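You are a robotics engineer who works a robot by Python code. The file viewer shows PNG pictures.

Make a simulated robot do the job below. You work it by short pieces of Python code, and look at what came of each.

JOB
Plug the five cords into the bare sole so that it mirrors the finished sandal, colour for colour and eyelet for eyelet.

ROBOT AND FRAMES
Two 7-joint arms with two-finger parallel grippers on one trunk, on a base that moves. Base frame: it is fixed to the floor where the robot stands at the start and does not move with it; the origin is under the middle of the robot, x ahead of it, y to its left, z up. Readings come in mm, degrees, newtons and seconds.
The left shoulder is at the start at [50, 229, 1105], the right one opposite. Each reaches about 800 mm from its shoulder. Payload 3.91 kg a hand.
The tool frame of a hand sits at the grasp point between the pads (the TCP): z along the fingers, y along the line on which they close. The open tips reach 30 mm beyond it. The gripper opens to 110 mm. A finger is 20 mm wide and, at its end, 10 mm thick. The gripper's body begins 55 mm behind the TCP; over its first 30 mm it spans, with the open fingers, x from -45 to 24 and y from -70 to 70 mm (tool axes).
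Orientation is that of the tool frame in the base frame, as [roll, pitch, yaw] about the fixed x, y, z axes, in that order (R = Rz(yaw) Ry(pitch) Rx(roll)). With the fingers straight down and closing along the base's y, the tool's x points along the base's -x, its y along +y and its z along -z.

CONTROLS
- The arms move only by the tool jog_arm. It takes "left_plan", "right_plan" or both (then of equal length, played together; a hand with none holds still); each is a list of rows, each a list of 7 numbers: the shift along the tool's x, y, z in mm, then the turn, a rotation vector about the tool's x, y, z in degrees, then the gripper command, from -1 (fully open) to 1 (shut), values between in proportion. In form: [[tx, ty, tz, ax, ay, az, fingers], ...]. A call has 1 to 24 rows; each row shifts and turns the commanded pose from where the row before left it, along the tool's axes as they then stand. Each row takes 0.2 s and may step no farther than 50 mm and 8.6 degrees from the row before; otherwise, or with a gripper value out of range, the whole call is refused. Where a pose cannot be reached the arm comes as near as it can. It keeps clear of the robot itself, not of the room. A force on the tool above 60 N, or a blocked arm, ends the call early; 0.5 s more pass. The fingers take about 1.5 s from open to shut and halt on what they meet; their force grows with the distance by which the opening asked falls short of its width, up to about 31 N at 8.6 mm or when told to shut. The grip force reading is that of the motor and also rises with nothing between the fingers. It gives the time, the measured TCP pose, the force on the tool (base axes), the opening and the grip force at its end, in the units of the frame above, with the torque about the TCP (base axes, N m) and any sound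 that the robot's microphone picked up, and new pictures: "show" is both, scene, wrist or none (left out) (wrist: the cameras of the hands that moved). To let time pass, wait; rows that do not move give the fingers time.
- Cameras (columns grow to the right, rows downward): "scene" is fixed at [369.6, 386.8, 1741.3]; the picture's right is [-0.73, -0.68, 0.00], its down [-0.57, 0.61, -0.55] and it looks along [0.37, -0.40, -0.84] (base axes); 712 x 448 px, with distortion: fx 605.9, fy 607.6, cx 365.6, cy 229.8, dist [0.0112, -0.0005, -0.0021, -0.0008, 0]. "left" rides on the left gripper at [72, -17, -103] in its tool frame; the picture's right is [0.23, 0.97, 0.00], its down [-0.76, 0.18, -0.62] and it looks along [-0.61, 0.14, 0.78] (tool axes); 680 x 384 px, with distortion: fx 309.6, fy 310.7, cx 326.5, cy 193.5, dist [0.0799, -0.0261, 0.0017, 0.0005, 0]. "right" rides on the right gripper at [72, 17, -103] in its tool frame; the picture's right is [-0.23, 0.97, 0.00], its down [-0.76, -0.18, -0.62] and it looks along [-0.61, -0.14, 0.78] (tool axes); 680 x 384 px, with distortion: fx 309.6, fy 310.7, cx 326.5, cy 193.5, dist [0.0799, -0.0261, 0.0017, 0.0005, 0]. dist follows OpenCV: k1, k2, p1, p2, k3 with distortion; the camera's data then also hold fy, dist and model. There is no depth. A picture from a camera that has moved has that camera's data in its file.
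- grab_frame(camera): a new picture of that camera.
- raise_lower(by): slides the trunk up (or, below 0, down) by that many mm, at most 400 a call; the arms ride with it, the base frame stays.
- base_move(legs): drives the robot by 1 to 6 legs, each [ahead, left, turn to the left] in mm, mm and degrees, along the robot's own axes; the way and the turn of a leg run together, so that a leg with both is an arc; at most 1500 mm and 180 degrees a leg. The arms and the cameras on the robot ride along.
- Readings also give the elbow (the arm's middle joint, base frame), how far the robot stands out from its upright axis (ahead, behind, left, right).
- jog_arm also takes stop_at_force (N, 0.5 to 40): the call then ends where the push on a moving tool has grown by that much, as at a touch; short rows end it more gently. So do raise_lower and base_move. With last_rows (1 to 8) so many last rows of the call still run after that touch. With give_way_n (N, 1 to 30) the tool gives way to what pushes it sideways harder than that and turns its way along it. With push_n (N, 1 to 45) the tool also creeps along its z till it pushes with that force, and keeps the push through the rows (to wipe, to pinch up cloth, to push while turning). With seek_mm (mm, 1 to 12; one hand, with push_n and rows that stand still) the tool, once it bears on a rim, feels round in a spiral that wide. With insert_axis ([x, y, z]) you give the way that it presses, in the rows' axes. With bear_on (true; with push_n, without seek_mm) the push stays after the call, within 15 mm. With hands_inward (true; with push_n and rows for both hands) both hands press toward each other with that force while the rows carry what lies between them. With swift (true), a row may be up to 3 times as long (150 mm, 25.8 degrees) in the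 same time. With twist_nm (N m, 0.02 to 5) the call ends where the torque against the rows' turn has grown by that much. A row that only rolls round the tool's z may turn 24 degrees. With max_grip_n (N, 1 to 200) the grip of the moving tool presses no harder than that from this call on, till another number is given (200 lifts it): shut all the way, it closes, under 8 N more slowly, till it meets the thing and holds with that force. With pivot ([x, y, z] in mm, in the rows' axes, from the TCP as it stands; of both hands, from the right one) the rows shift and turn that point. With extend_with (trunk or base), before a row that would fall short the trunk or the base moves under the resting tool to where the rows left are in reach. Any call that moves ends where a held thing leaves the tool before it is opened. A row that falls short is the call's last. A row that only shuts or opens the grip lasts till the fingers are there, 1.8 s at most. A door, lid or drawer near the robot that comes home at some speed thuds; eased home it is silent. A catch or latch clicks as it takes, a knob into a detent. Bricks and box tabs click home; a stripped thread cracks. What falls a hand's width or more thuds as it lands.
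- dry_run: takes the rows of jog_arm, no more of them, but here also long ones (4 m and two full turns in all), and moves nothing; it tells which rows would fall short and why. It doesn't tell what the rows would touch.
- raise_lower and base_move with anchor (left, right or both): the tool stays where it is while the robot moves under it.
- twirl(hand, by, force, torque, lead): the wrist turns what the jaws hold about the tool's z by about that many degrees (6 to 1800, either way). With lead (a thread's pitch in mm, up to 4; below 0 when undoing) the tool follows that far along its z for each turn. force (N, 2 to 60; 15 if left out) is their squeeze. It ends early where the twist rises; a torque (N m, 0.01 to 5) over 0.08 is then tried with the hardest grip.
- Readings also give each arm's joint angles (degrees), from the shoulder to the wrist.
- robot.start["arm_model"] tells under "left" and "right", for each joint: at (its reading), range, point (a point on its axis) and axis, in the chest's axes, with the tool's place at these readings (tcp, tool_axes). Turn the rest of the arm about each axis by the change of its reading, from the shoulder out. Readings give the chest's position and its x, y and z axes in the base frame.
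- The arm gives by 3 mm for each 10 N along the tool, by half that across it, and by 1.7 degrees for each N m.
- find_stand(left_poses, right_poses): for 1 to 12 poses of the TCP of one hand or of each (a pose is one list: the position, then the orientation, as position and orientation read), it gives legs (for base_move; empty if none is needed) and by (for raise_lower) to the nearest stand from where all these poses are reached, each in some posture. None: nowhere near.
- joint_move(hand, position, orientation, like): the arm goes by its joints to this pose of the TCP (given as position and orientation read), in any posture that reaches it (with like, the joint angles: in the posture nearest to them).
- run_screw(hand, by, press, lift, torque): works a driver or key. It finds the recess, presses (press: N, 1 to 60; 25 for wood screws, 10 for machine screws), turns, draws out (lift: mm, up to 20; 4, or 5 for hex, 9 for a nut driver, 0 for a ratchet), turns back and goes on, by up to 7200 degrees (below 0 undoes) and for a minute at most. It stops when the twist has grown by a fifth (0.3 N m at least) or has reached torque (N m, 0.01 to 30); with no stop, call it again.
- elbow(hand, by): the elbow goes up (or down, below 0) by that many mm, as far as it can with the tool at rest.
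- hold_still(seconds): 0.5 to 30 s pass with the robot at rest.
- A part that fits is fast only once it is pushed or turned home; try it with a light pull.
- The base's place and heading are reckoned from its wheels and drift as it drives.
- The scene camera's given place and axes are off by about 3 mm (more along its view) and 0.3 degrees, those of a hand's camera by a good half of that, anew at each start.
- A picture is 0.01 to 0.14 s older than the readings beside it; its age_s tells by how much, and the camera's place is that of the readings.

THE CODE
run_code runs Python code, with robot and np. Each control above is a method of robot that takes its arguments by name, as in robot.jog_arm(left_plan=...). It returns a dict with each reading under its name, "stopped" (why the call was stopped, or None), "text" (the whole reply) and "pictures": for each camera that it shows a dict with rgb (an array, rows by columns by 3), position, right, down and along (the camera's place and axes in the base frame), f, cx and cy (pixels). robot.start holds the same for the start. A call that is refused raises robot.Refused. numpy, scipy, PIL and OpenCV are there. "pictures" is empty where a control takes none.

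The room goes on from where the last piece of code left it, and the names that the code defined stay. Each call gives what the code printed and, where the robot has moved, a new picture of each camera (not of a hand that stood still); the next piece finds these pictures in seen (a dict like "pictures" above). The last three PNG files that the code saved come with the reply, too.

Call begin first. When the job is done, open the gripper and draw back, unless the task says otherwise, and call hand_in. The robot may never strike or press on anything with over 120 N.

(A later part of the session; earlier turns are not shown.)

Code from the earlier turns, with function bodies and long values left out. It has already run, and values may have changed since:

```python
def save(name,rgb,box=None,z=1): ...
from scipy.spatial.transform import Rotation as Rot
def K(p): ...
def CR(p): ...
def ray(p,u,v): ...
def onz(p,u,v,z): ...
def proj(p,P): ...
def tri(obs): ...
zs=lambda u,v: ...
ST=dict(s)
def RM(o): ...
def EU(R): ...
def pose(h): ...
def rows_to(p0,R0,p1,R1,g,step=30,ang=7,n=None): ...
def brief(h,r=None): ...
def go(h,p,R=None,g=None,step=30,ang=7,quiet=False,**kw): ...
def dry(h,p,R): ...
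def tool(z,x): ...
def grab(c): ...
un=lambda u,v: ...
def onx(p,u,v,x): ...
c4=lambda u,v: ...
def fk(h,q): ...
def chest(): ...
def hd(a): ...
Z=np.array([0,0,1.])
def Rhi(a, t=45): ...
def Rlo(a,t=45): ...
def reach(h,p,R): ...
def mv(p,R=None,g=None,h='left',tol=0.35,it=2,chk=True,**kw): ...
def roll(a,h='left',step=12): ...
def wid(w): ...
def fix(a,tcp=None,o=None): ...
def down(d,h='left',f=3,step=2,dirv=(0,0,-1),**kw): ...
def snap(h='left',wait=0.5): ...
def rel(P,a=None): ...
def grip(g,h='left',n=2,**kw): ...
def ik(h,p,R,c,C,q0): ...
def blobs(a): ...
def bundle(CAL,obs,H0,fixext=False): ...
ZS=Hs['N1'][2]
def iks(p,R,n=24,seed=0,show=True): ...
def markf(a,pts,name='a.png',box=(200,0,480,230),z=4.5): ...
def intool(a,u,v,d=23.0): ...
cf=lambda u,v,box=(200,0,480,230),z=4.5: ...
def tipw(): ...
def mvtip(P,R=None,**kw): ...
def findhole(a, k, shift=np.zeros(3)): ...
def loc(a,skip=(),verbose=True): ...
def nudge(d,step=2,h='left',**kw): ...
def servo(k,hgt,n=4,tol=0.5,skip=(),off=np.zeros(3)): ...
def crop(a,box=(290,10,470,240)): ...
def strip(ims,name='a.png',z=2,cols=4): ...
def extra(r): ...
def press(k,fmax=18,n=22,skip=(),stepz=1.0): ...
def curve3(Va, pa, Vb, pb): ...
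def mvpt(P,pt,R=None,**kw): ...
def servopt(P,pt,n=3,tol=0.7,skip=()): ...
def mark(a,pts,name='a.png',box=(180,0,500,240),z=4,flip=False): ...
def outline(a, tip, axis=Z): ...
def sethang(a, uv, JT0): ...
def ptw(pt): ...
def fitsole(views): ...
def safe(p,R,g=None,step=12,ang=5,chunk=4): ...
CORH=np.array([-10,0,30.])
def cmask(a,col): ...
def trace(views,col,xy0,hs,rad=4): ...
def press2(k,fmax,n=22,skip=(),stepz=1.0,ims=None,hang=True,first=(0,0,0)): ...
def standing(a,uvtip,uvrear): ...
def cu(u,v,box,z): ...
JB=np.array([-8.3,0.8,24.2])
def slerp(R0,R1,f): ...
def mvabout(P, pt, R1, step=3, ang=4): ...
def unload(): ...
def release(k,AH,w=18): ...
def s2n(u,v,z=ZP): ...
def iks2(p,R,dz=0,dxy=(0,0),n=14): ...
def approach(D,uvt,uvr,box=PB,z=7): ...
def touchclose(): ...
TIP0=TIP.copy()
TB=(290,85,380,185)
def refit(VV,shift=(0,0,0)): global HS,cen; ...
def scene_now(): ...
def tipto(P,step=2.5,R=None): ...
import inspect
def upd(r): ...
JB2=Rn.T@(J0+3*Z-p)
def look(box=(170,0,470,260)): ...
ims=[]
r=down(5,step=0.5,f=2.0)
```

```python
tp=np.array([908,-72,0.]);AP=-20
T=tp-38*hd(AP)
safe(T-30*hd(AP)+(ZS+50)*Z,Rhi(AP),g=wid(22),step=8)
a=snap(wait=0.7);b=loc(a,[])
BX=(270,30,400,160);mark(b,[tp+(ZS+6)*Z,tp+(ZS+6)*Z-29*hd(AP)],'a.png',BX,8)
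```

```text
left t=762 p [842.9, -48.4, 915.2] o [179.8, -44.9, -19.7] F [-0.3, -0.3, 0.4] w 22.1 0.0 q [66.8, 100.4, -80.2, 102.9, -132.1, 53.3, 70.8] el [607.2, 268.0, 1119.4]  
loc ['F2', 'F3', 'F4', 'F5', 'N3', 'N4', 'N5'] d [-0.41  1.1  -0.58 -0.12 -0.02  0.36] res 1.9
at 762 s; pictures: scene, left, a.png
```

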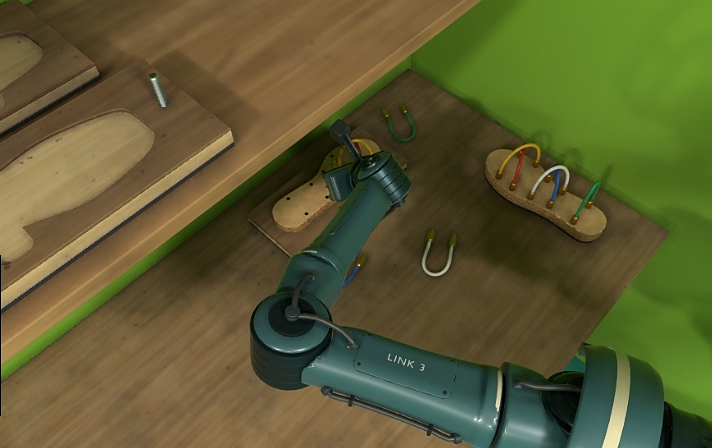

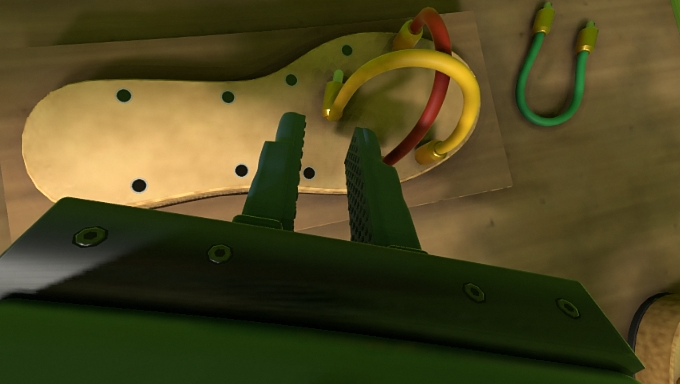

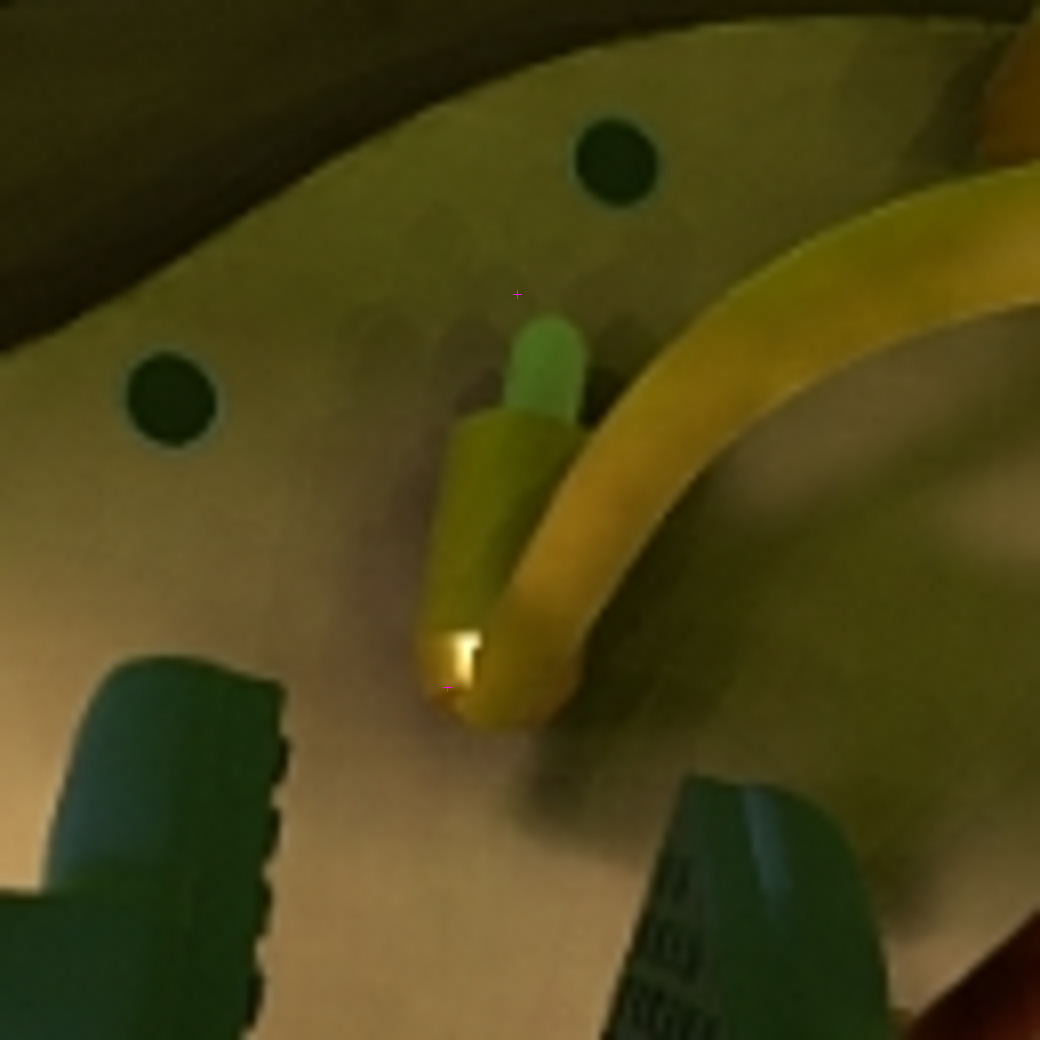

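```python
tp=onz(b,*cu(550,316,BX,8),ZS+6);re=onz(b,*cu(497,700,BX,8),ZS+6);AP=np.degrees(np.arctan2(*(tp-re)[[1,0]]));print(tp,re,np.linalg.norm(tp-re),AP)
T=(tp-39*hd(AP))*[1,1,0];O=np.zeros(3)
mvabout(T-22*hd(AP)+(ZS+33)*Z,O,Rhi(AP),step=3)
b=servopt(T-22*hd(AP)+(ZS+33)*Z,O,1,0.6)
mvabout(ptw(O)+22*hd(AP),O,Rhi(AP),step=2.5)
a=snap(wait=0.7);b=loc(a,[]);print(b['tcp']-T-ZS*Z,ST['left_force'])
BX=(270,60,400,190);mark(b,[tp,re,b['tcp']*[1,1,0]+39*hd(AP)+(ZS+6)*Z],'a.png',BX,8)
```

```text
[906.19 -74.1  870.51] [879.45 -65.46 870.51] 28.09803232374347 -17.907773036287384
left t=764 p [848.7, -56.6, 899.3] o [179.8, -45.1, -18.0] F [-0.6, -0.3, -0.4] w 22.1 0.1 q [65.7, 97.3, -81.1, 100.2, -134.5, 53.2, 74.1] el [610.3, 253.6, 1115.3]  
err [-0.31 -0.   -1.03] F [0.4, 0.2, -0.8]
err [-0.31 -0.02  0.07] F [-0.3, 0.0, -0.3]
left t=768 p [867.9, -64.5, 897.5] o [-179.4, -45.0, -18.3] F [-0.1, 0.5, 0.1] w 21.8 0.0 q [65.7, 94.5, -80.3, 95.0, -133.4, 52.7, 71.3] el [616.7, 244.6, 1107.8]  
loc ['F2', 'F3', 'F4', 'F5'] d [-1.17  3.18 -0.09 -0.04 -0.   -0.19] res 2.5
[-2.35  0.89 33.01] [0.1, 0.0, 0.4]
at 768 s; pictures: scene, left, a.png
```

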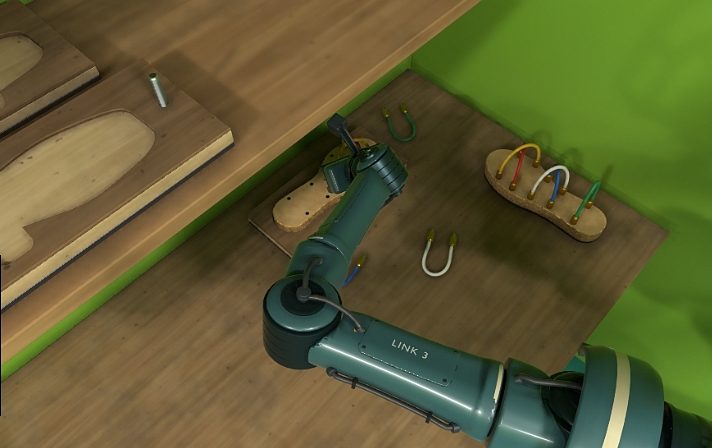

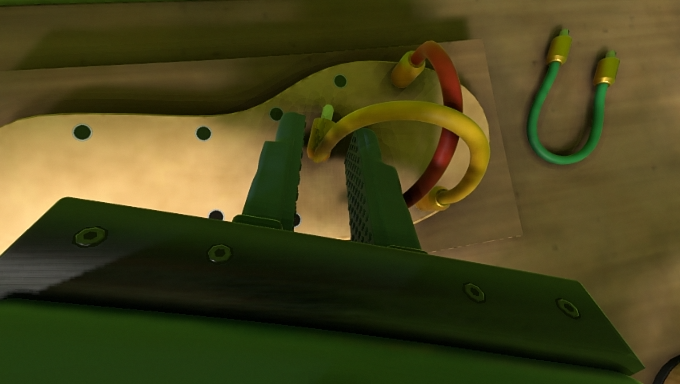

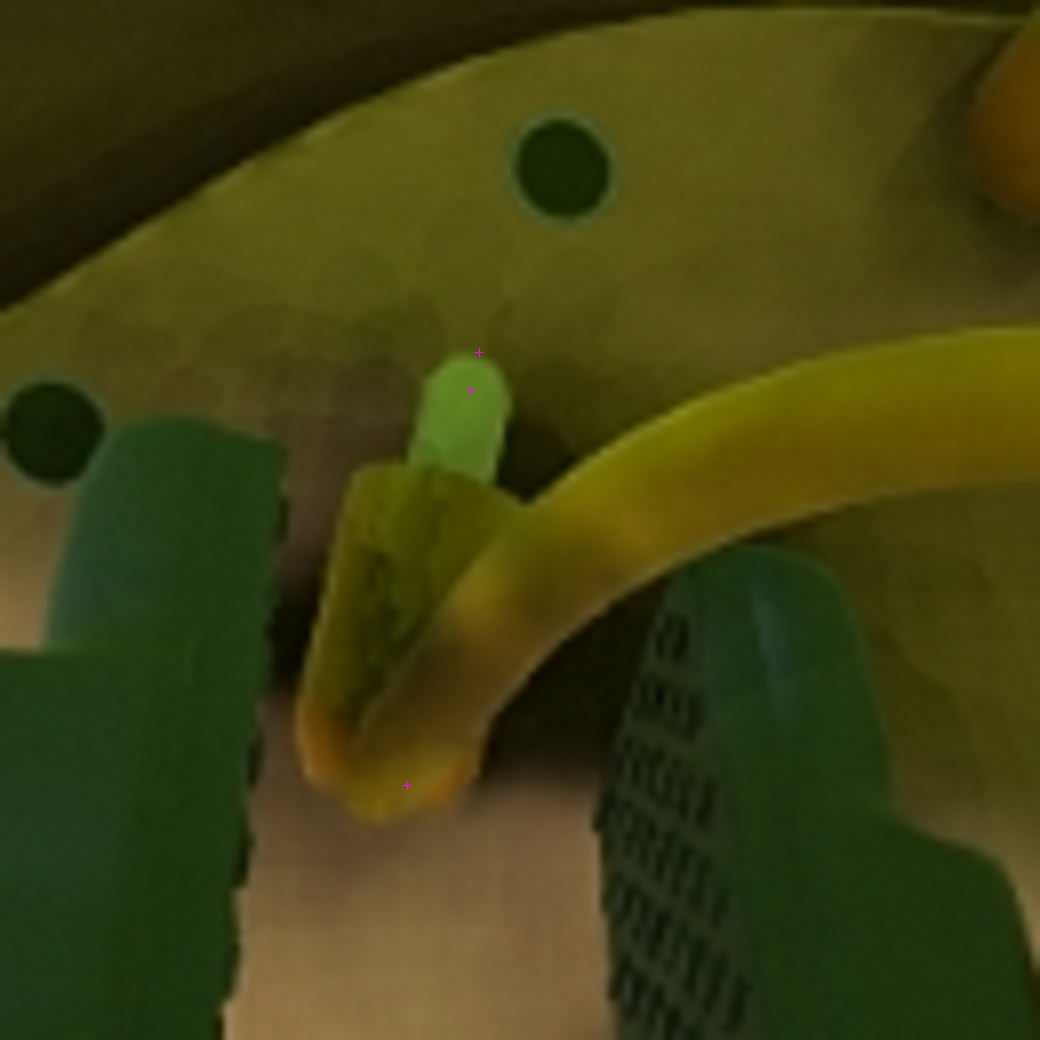

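```python
nudge(2.2*hd(AP)+0.4*hd(AP+90)-3.3*Z,step=1)
a=snap(wait=0.5);b=loc(a,['F3']);print(b['tcp']-T-ZS*Z,ST['left_force'])
grip(wid(16),n=2);grip(1,n=3)
D1=snap(wait=0.6);b=loc(D1,['F3']);print(b['tcp'][2]-ZS-6)
mark(D1,[D1['tcp']+D1['R']@TIP0],'a.png',TB,10);print(TB)
```

```text
loc ['F2', 'F4'] d [ 0.09  2.97  1.47  0.04  0.   -0.11] res 0.6
[ 0.21  0.78 30.56] [-0.3, -1.0, -0.4]
left t=770 p [869.2, -64.3, 893.6] o [-179.4, -45.0, -18.2] F [0.4, 0.1, 0.2] w 16.1 0.1 q [65.4, 94.2, -80.5, 94.1, -133.5, 52.0, 71.4] el [614.4, 239.5, 1107.4]  
left t=772 p [869.2, -64.3, 893.6] o [-179.4, -45.0, -18.2] F [0.1, 0.4, 0.3] w 10.6 31.0 q [65.4, 94.2, -80.5, 94.1, -133.5, 52.0, 71.4] el [614.4, 239.5, 1107.4]  
loc ['F2', 'F4'] d [ 0.13  3.02  1.48  0.04  0.   -0.1 ] res 0.5
24.569729406582496
(290, 85, 380, 185)
at 772 s; pictures: scene, left, a.png
```

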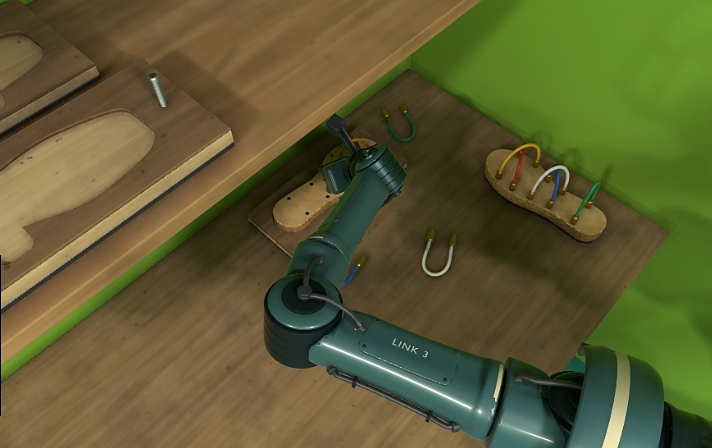

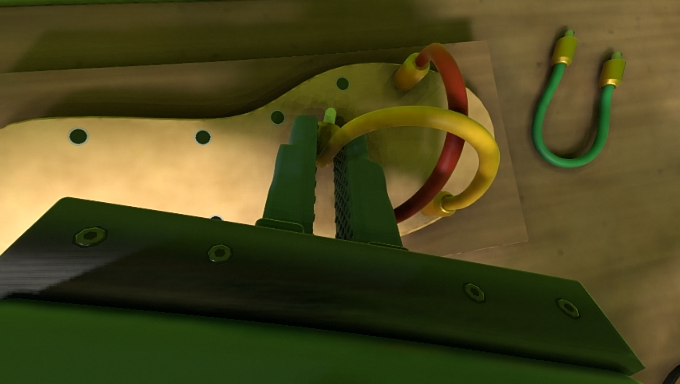

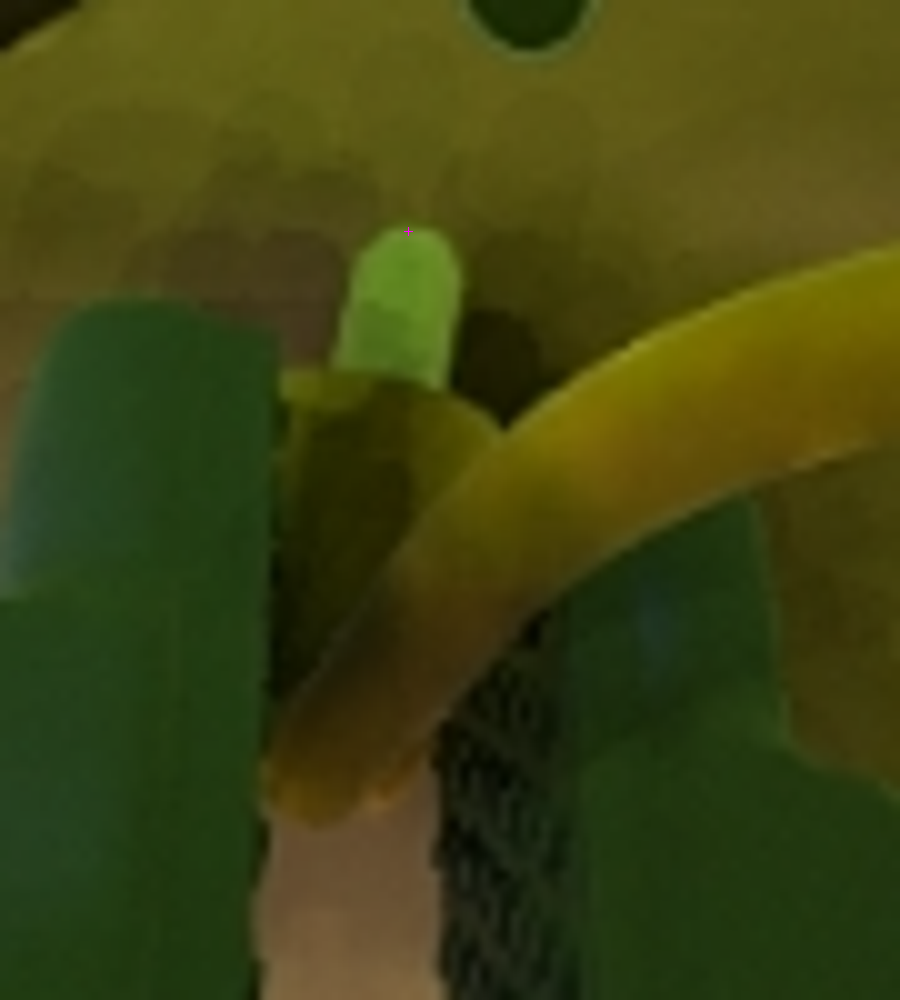

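```python
ims=[]
p,Rn=pose('left');Jw=p+Rn@JB;print(Jw)
nudge(2.5*Z,step=1.5)
mvabout([881,-60,Jw[2]+2.5],JB,Rhi(0),step=2,ang=3);look((220,20,520,240))
nudge(-2.3*Z,step=1);print(ST['left_force'])
grip(wid(15),n=2);grip(wid(22),n=2);look((220,20,520,240))
nudge(-28*hd(0)+8*Z,step=4);nudge(45*hd(90)+15*Z,step=6)
V1=snap(wait=0.6)
save('a.png',np.hstack(ims),z=2.4)
```

```text
[879.71 -68.33 870.61]
left t=774 p [870.0, -58.1, 896.2] o [180.0, -45.4, 0.1] F [-1.1, -0.3, 0.1] w 10.6 30.3 q [65.8, 88.9, -78.5, 92.6, -137.8, 68.4, 86.7] el [627.2, 212.7, 1097.1]  
  F [-1.1, 0.6, 0.9] 10.6
[0.0, -0.2, 1.5]
left t=776 p [869.5, -58.1, 894.3] o [179.4, -45.1, 0.3] F [-0.3, 0.2, 0.0] w 14.8 0.1 q [65.6, 89.0, -78.6, 92.6, -137.5, 67.9, 86.9] el [624.4, 215.1, 1095.5]  
left t=777 p [869.6, -58.0, 894.4] o [179.4, -45.1, 0.3] F [-0.1, -0.5, -0.1] w 21.6 0.1 q [65.6, 89.0, -78.6, 92.6, -137.5, 67.9, 86.9] el [624.4, 215.1, 1095.5]  
  F [0.5, -0.2, 0.8] 21.6
at 782 s; pictures: scene, left, a.png
```

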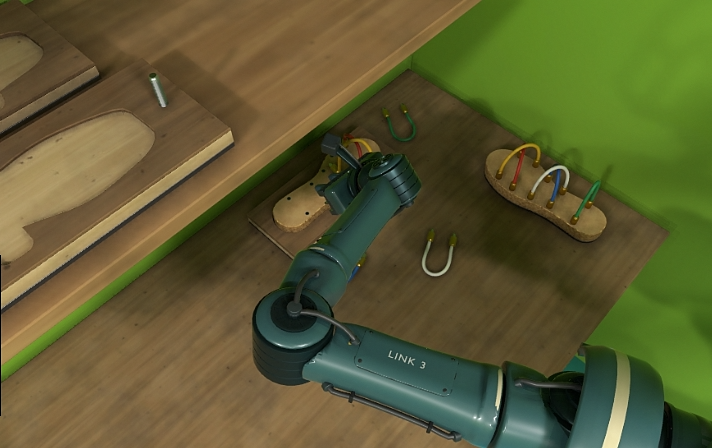

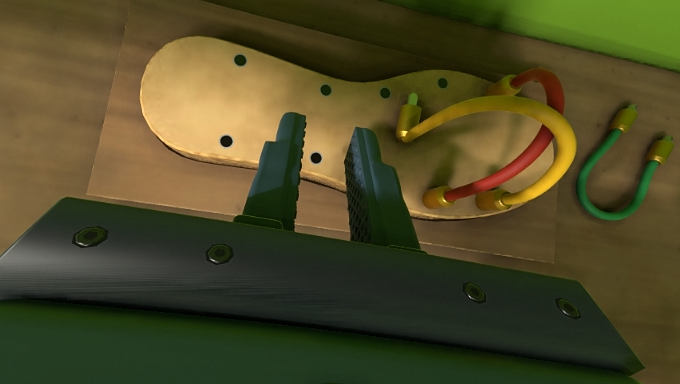

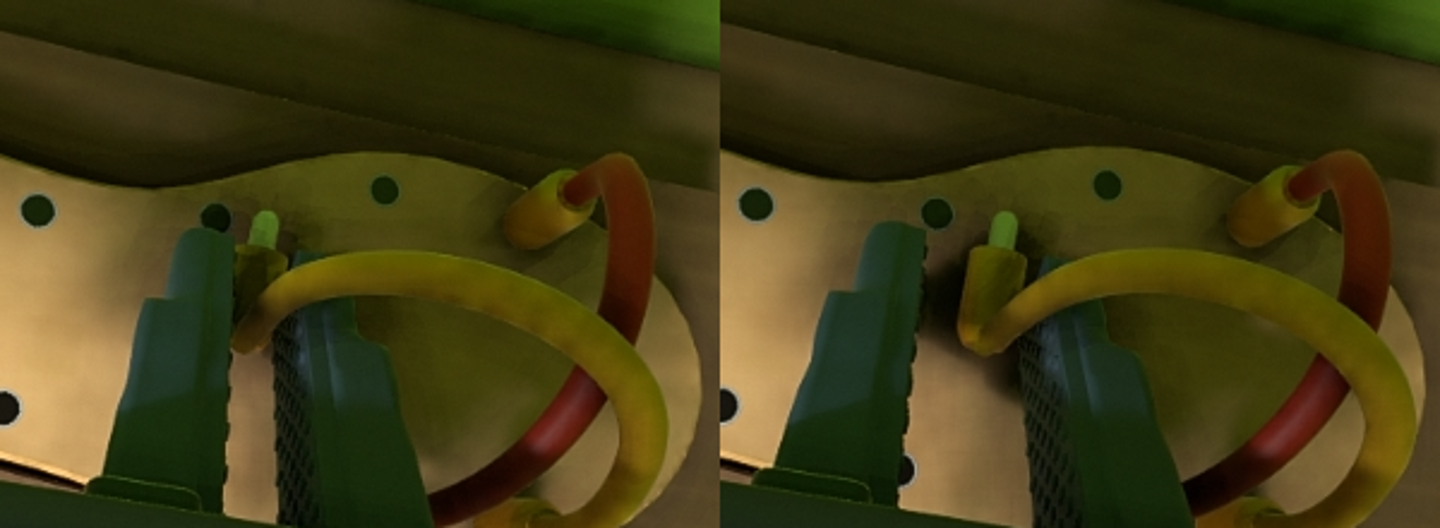

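```python
b1=loc(V1,[])
tp=onz(b1,414,93,ZS+6);re=onz(b1,405.5,137,ZS+6);print(tp,re,np.linalg.norm(tp-re),np.degrees(np.arctan2(*(tp-re)[[1,0]])))
R=Rhi(0,14)
mvabout([905,-12,ZS+30],CORH,R,step=6,ang=4)
V2=snap(wait=0.6);b2=loc(V2,[])
mark(b2,[tp,re],'a.png',(280,20,600,240),3.5)
```

```text
loc ['F2', 'F3', 'F4', 'F5', 'N4', 'N5'] d [-1.07  2.   -0.75 -0.02  0.02 -0.17] res 2.2
[906.31 -63.16 870.51] [878.98 -61.69 870.51] 27.366314822350386 -3.072684132040582
left t=784 p [908.0, -12.9, 925.6] o [-179.8, -13.9, 0.1] F [-0.3, -0.3, -0.2] w 21.6 0.1 q [72.6, 82.4, -66.7, 58.9, -104.9, 84.2, 44.5] el [632.9, 180.7, 1092.7]  
loc ['F2', 'F4', 'F5', 'N4', 'N5'] d [-2.19  3.09 -0.84 -0.06 -0.04 -0.19] res 0.9
at 785 s; pictures: scene, left, a.png
```

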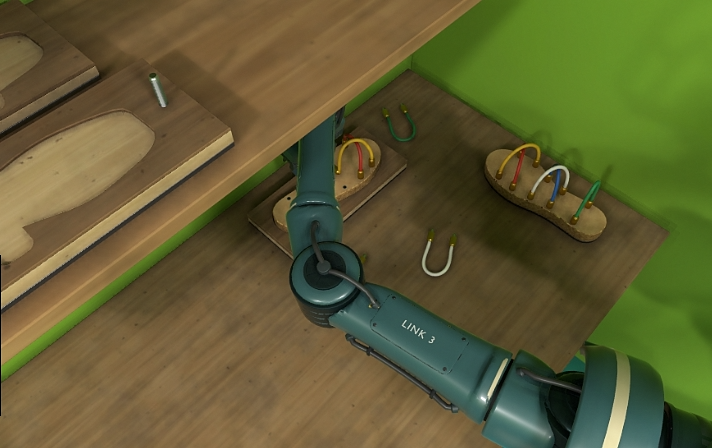

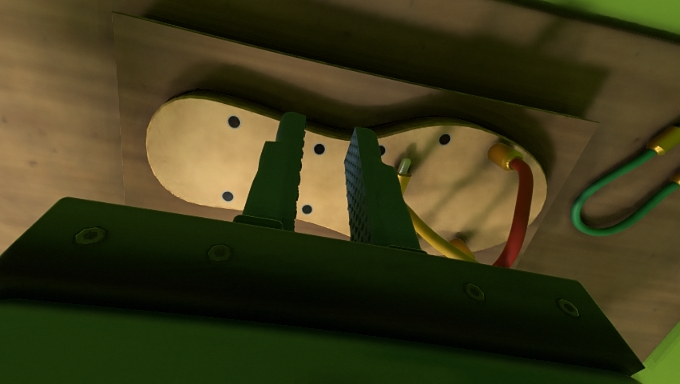

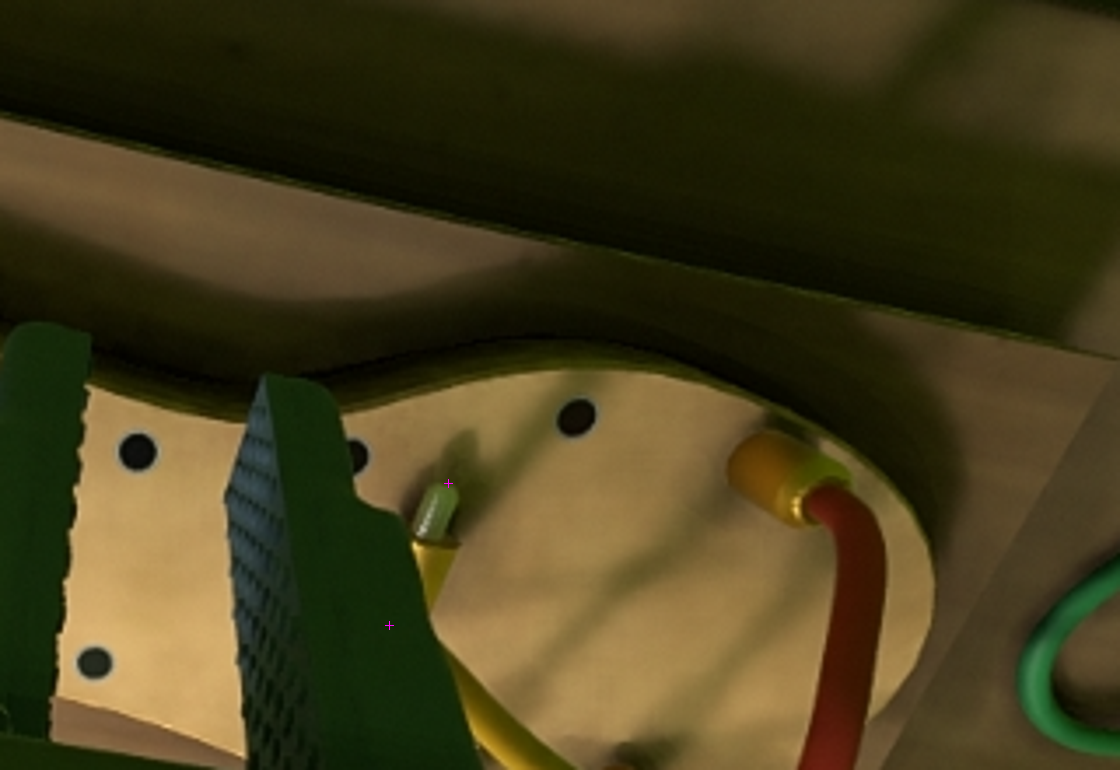

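```python
AP=-3;Jp=(tp-29*hd(AP))*[1,1,0];ims=[]
R=Rhi(AP,14)
C=Jp+24*hd(AP)+(ZS+24)*Z
mvabout(C+[2,-3,0],CORH,R,step=5);b=servopt(C,CORH,1,0.7);look((220,60,520,280))
mvabout(ptw(CORH)-20*Z-10*hd(AP),CORH,R,step=3);a=look((220,60,520,280));b=loc(a,['F3']);print(b['tcp']+b['R']@CORH-Jp-ZS*Z)
save('a.png',np.hstack(ims),z=2.4)
```

```text
left t=788 p [905.3, -64.3, 918.7] o [-179.9, -14.2, -3.1] F [0.0, 0.5, -0.1] w 21.6 0.1 q [74.3, 75.0, -67.5, 54.5, -107.5, 83.4, 44.1] el [636.1, 142.1, 1084.5]  
err [ 1.06 -0.41  1.4 ] F [0.2, -0.2, 0.6]
err [-0.41 -0.08 -0.11] F [-0.9, 0.4, -0.4]
  F [0.9, -0.9, 0.0] 21.6
left t=792 p [895.8, -66.0, 901.4] o [179.6, -14.0, -3.0] F [0.2, 0.1, 0.9] w 21.6 0.1 q [71.0, 76.3, -68.0, 57.7, -105.5, 80.7, 46.6] el [636.1, 151.0, 1080.8]  
  F [0.4, -0.8, -0.6] 21.6
loc ['F2', 'F4', 'F5', 'N4', 'N5'] d [-1.83  2.7  -0.47 -0.05 -0.02 -0.07] res 0.7
[14.27 -1.47  5.  ]
at 792 s; pictures: scene, left, a.png
```

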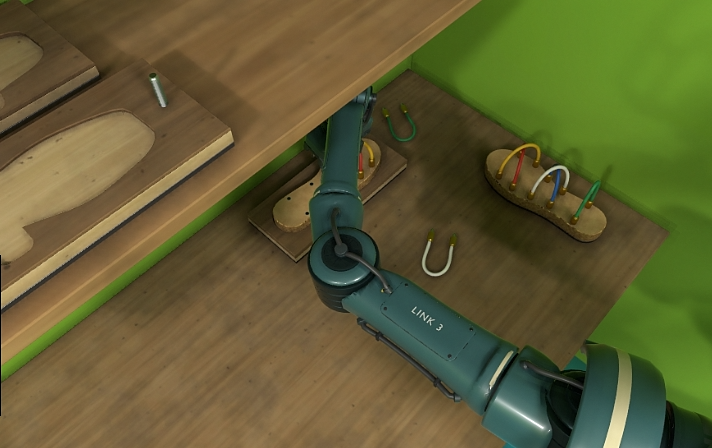

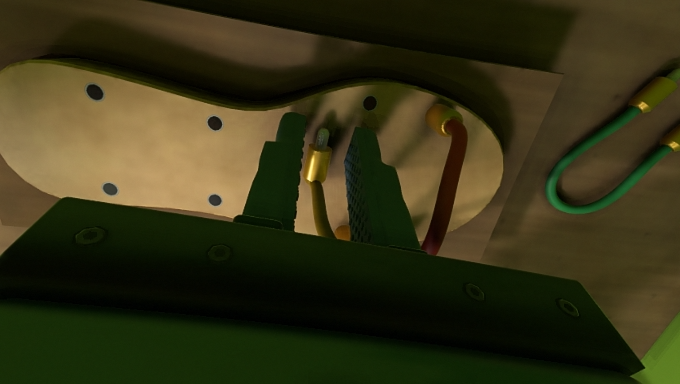

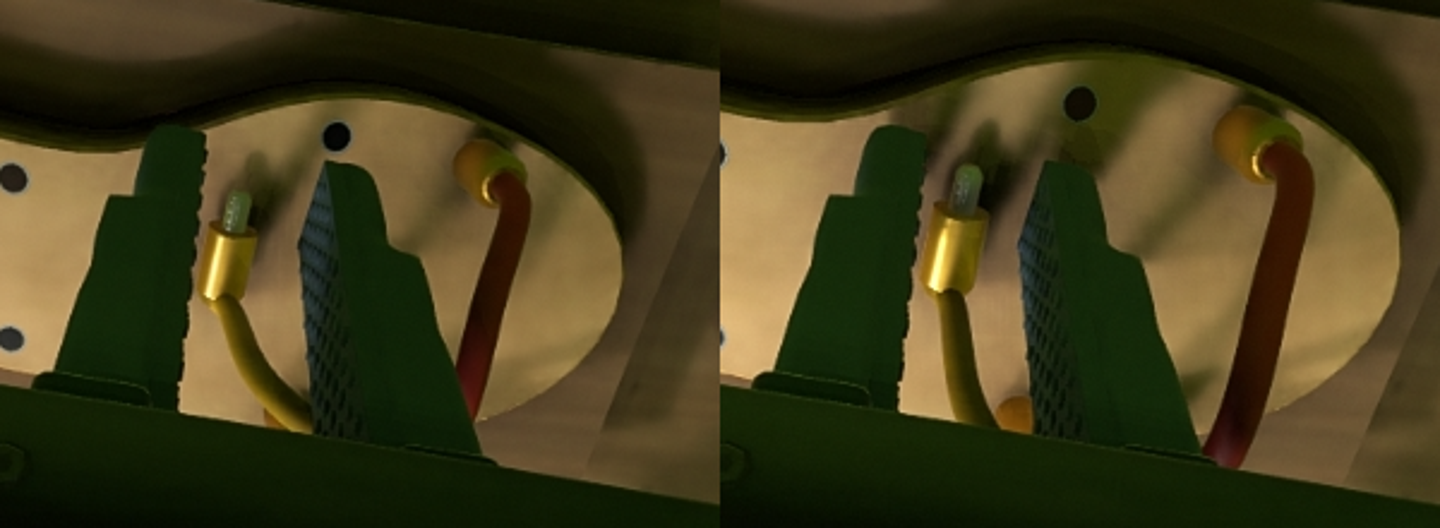

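```python
ims=[]
grip(wid(16),n=2)
C0=ptw(CORH)+[0,0.7,-2]
for t,s in ((24,-2),(33,-4),(40,-6)):
    mvabout(C0+s*hd(AP),CORH,Rhi(AP,t),step=2,ang=2.5);a=look((220,40,520,260))
save('a.png',np.hstack(ims),z=1.7)
```

```text
left t=793 p [895.9, -65.7, 901.6] o [179.6, -14.0, -2.9] F [-0.1, -0.2, -0.1] w 15.2 0.0 q [71.0, 76.3, -68.0, 57.7, -105.5, 80.8, 46.6] el [636.1, 151.0, 1080.8]  
left t=794 p [889.7, -63.6, 898.3] o [-179.8, -23.9, -3.1] F [0.3, -0.2, -1.7] w 15.2 0.1 q [67.4, 82.2, -69.8, 71.6, -112.2, 73.7, 57.8] el [630.2, 176.9, 1086.0]  
  F [0.6, 0.4, -0.1] 15.2
left t=796 p [881.2, -64.4, 897.9] o [-180.0, -33.0, -3.5] F [0.3, -0.1, -0.1] w 15.2 0.0 q [64.6, 86.2, -71.6, 82.4, -121.5, 68.6, 68.7] el [630.1, 203.7, 1097.3]  
  F [0.1, 0.2, 0.3] 15.2
left t=798 p [875.3, -65.2, 899.0] o [179.9, -40.0, -2.5] F [0.0, -0.2, 0.3] w 15.2 0.1 q [62.6, 87.9, -73.0, 88.4, -130.6, 66.7, 78.2] el [624.8, 211.3, 1097.1]  
  F [0.3, 0.7, 0.3] 15.2
at 799 s; pictures: scene, left, a.png
```

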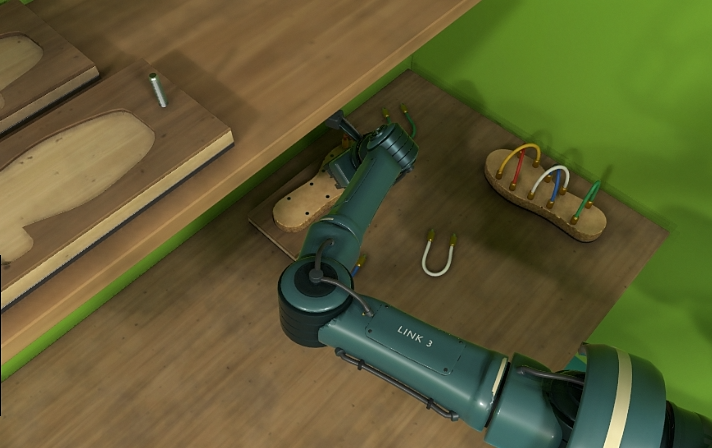

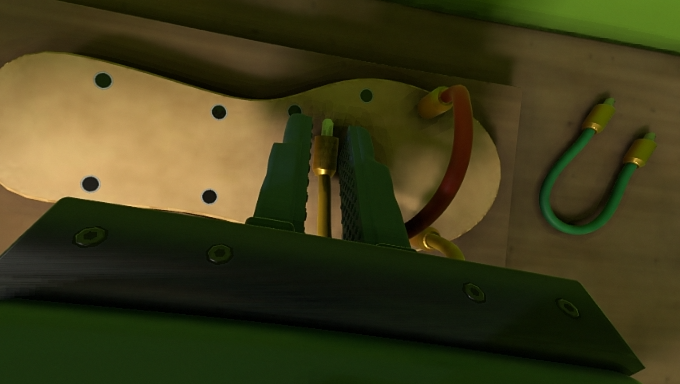

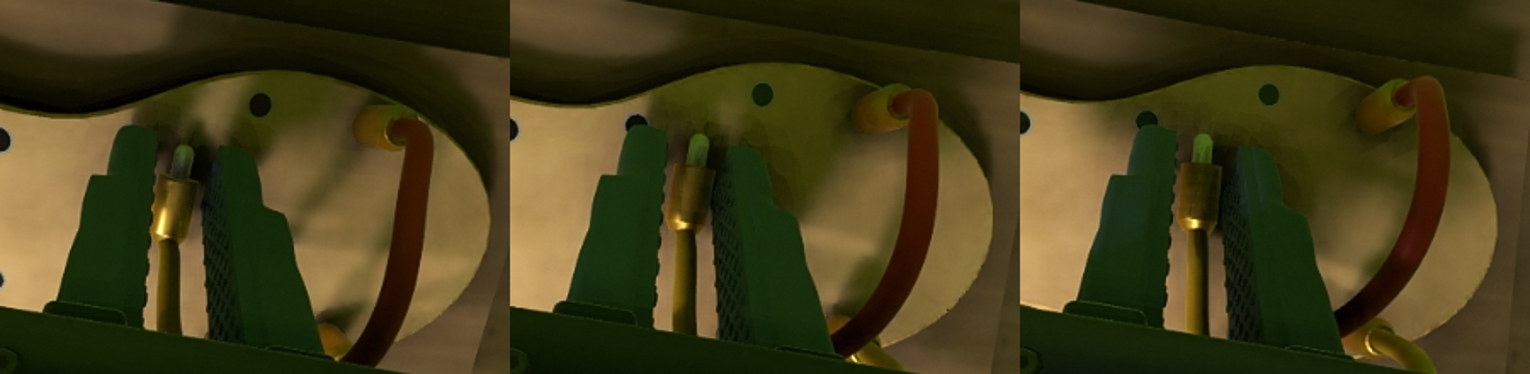

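```python
mvabout(ptw(CORH)-6*hd(AP)-1*Z,CORH,Rhi(AP,45),step=1.5,ang=2)
a=snap(wait=0.6);b=loc(a,['F3']);print(b['tcp'][2]-ZS,ST['left_force'])
mark(b,[b['tcp']*[1,1,0]+39*hd(AP)+(ZS+6)*Z],'a.png',TB,10)
```

```text
left t=800 p [865.8, -64.3, 896.1] o [180.0, -45.1, -2.9] F [0.8, -0.1, 0.7] w 15.2 0.0 q [61.0, 89.0, -74.2, 93.4, -137.8, 66.6, 85.3] el [625.1, 217.8, 1095.8]  
loc ['F2', 'F4', 'F5', 'N4', 'N5'] d [-1.44  2.42 -0.06 -0.07  0.01 -0.19] res 1.9
31.629063699115363 [0.5, 0.7, -0.4]
at 801 s; pictures: scene, left, a.png
```

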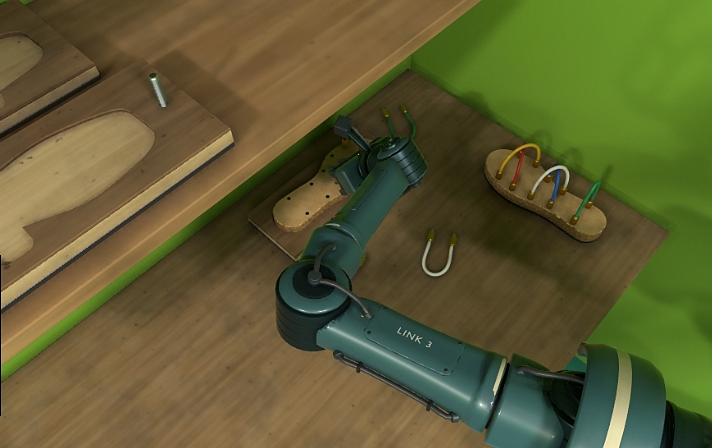

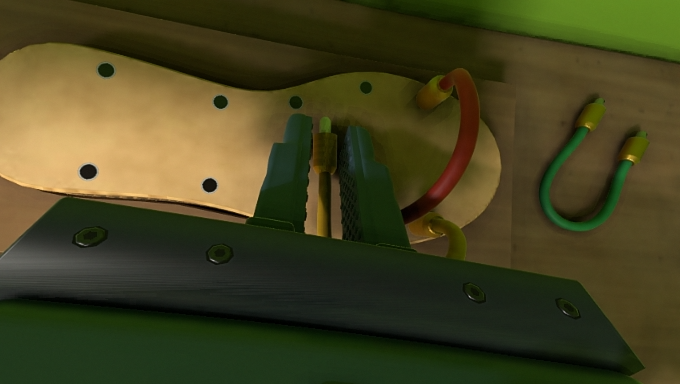

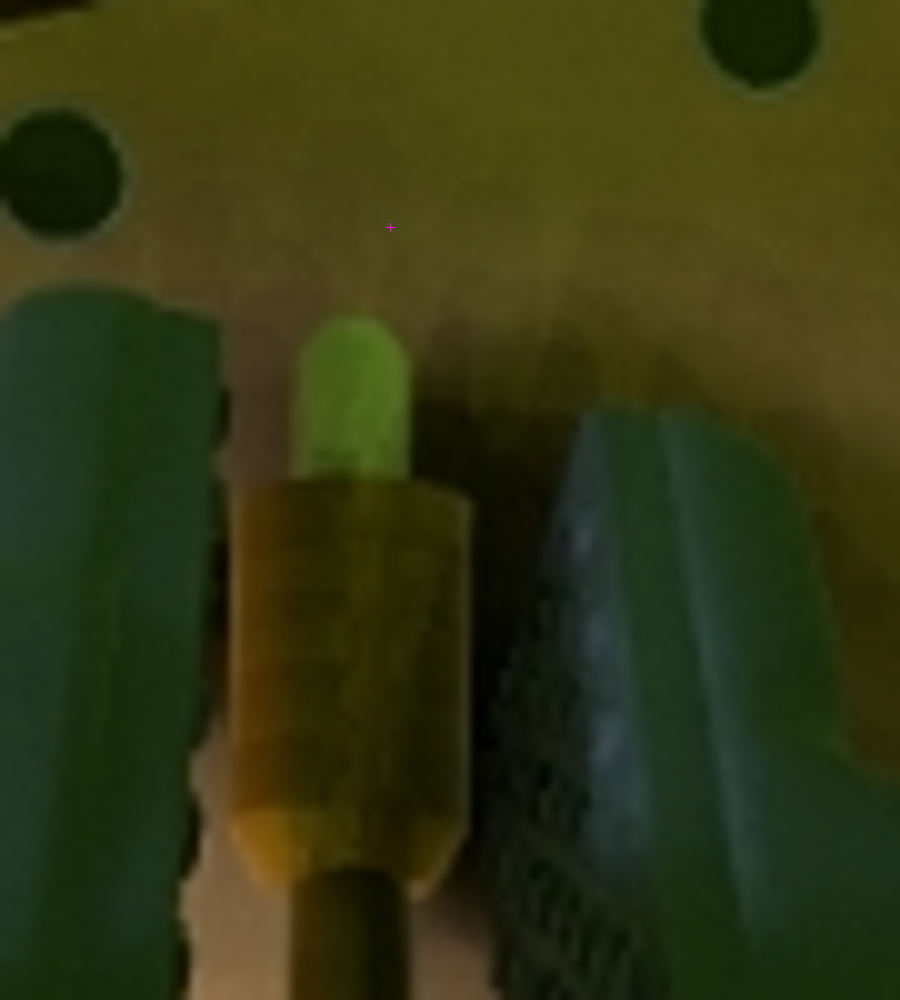

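```python
nudge(-5*hd(AP)-2.3*Z,step=1.5)
a=snap(wait=0.6);b=loc(a,['F3']);print(b['tcp'][2]-ZS,ST['left_force'])
mark(b,[b['tcp']*[1,1,0]+39*hd(AP)+(ZS+6)*Z],'a.png',TB,10)
```

```text
loc ['F2', 'F4', 'F5', 'N4'] d [-1.73  2.93 -0.35 -0.05  0.03 -0.29] res 1.3
29.548119295031142 [1.3, 0.5, 1.1]
at 803 s; pictures: scene, left, a.png
```

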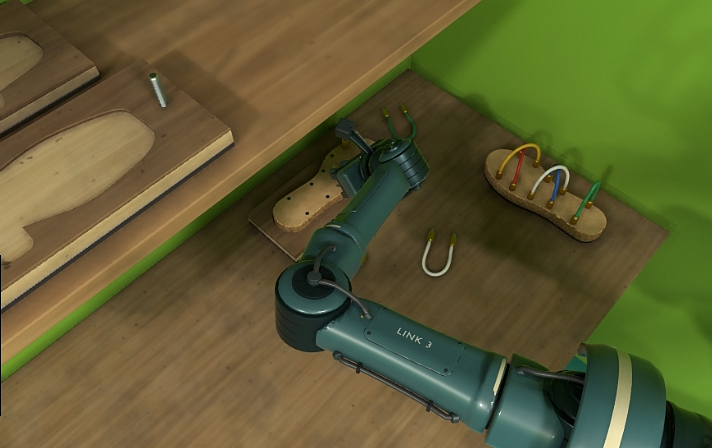

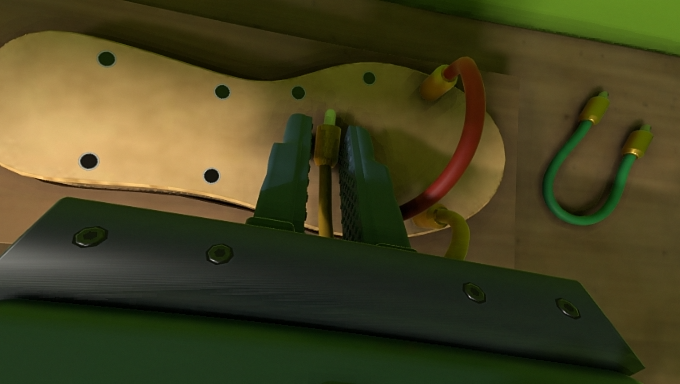

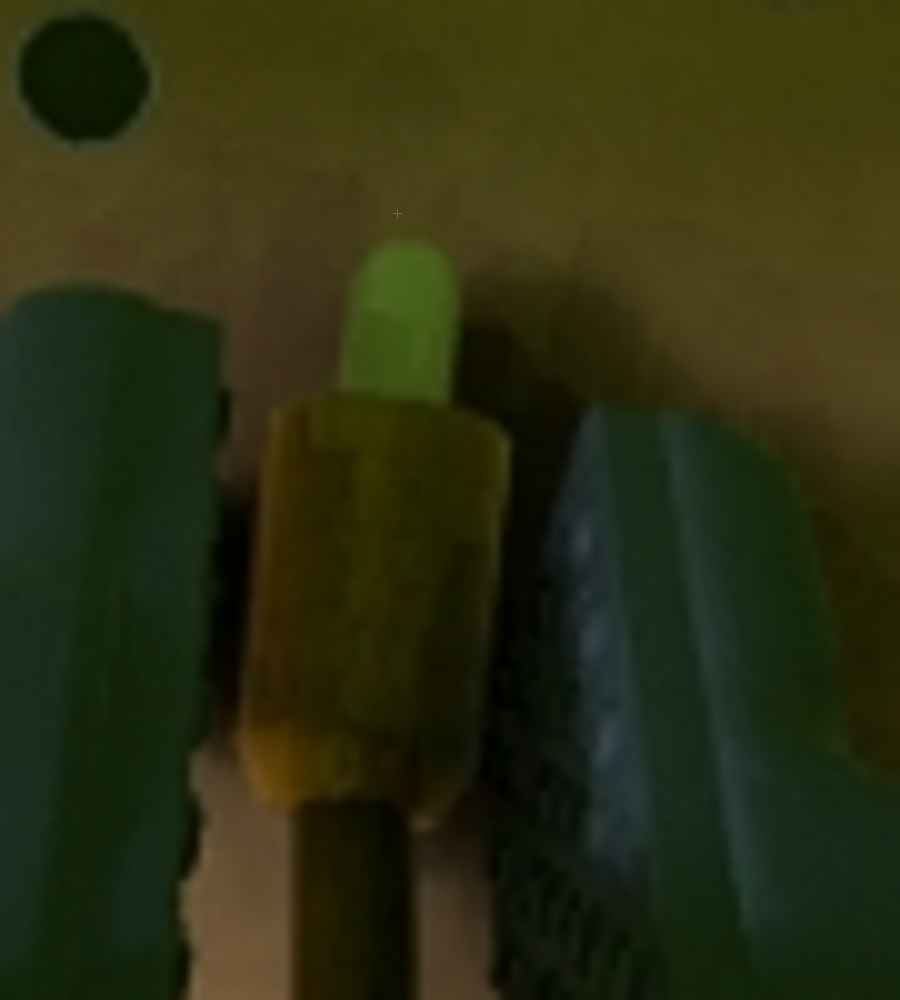

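```python
nudge(-1.6*hd(AP),step=1)
upd(robot.hold_still(seconds=0.5));grip(1,n=3)
D1=snap(wait=0.6);b=loc(D1,['F3']);print(b['tcp'][2]-ZS-6)
mark(D1,[D1['tcp']+D1['R']@TIP0],'a.png',TB,10)
```

```text
left t=805 p [858.4, -62.9, 894.0] o [-180.0, -45.2, -2.7] F [0.4, 0.8, -0.1] w 10.3 31.1 q [60.5, 89.5, -74.4, 94.9, -138.2, 67.0, 86.6] el [625.7, 217.5, 1099.4]  
loc ['F2', 'F4', 'F5', 'N4', 'N5'] d [-0.06  2.15  0.05 -0.05  0.01 -0.22] res 1.5
23.545022130628126
at 805 s; pictures: scene, left, a.png
```

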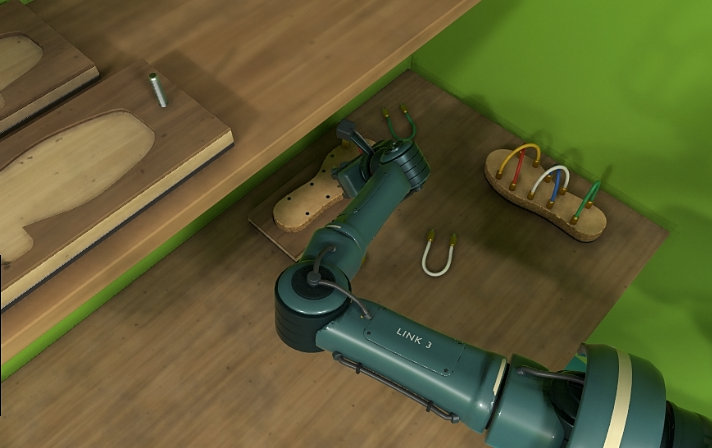

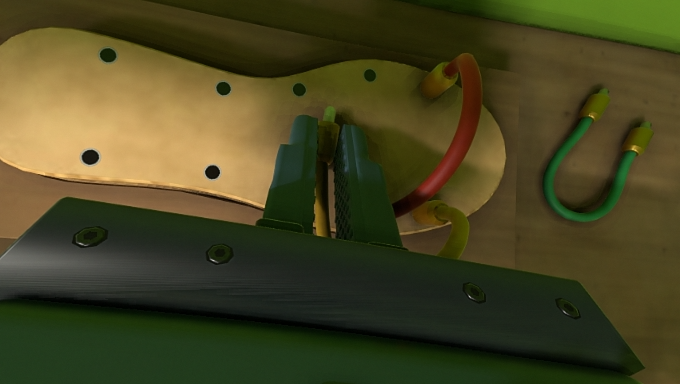

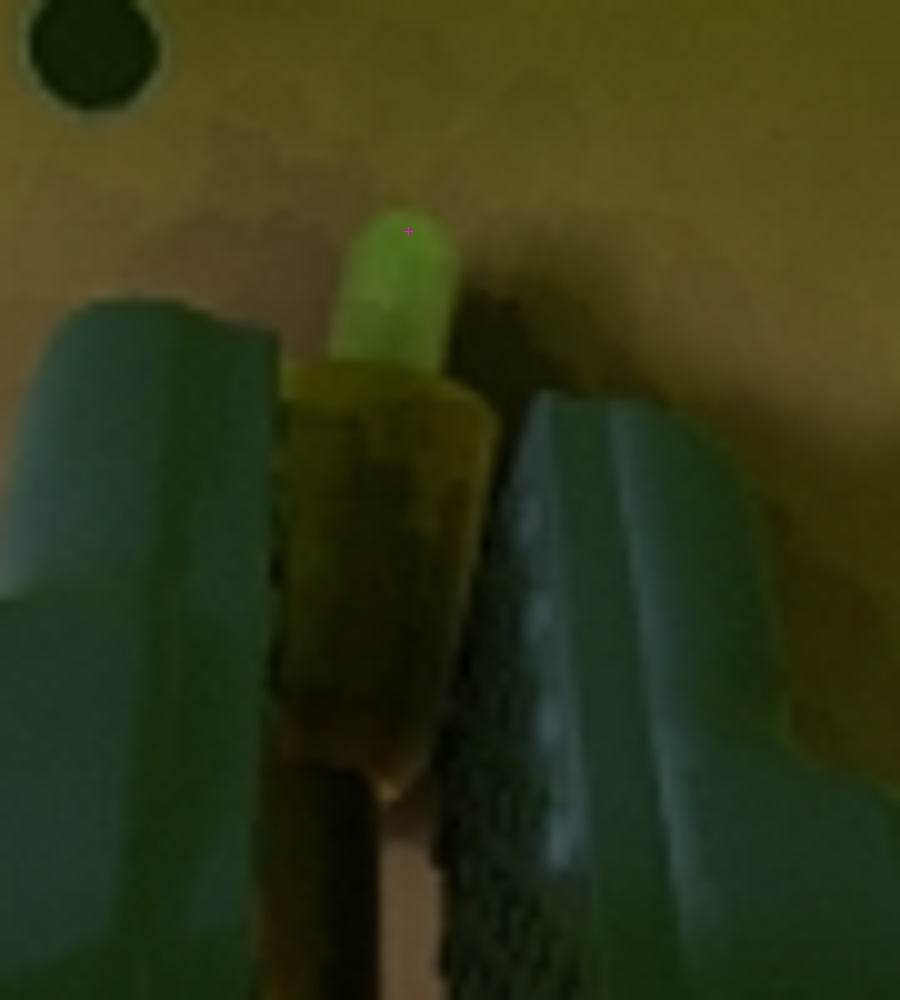

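```python
TIP=intool(D1,*cu(406,208,TB,10),d=23.5);print(TIP)
JB=TIP-28.9*np.array([1,0,1])/np.sqrt(2);print(JB,ptw(JB))
CAM=np.array([72,-17,-103.])
R0=Rhi(-15,35);R1=Rlo(-82)
print(np.degrees(Rot.from_matrix(R0.T@R1).magnitude()))
for f in np.linspace(0,1,7):
    R=slerp(R0,R1,f);J=np.array([885,-75,ZS+70])*(1-f)+np.array([905,-75,ZS+50])*f;p=J-R@JB
    print(round(f,2),'z',R[:,2].round(2),'x',R[:,0].round(2),'cam',(p+R@CAM-ZS*Z).round(),'tip',(p+R@TIP-ZS*Z).round(),'wr',(p-R[:,2]*240).round(),reach('left',p,R) if f in(0,1) else '')
```

```text
[11.1   0.39 44.34]
[-9.33  0.39 23.9 ] [868.85 -63.88 870.54]
129.9759757948047
0.0 z [ 0.55 -0.15 -0.82] x [ 0.79 -0.21  0.57] cam [884. -57. 221.] tip [912. -82.  65.] wr [ 746.  -37. 1156.] True
0.17 z [ 0.42 -0.17 -0.89] x [0.91 0.11 0.41] cam [908. -28. 210.] tip [915. -76.  57.] wr [ 785.  -29. 1170.] 
0.33 z [ 0.29 -0.24 -0.93] x [0.9  0.4  0.18] cam [922.   3. 190.] tip [916. -72.  48.] wr [ 822.   -8. 1174.] 
0.5 z [ 0.18 -0.34 -0.92] x [ 0.77  0.64 -0.08] cam [924.  32. 164.] tip [914. -69.  39.] wr [ 854.   21. 1167.] 
0.67 z [ 0.11 -0.46 -0.88] x [ 0.54  0.77 -0.34] cam [914.  54. 135.] tip [911. -69.  32.] wr [ 874.   54. 1150.] 
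0.83 z [ 0.08 -0.59 -0.8 ] x [ 0.23  0.8  -0.56] cam [894.  67. 107.] tip [908. -71.  25.] wr [ 883.   88. 1125.] 
1.0 z [ 0.1  -0.7  -0.71] x [-0.1   0.7  -0.71] cam [867.  68.  82.] tip [905. -75.  21.] wr [ 878.  116. 1095.] True
at 805 s; pictures: scene
```

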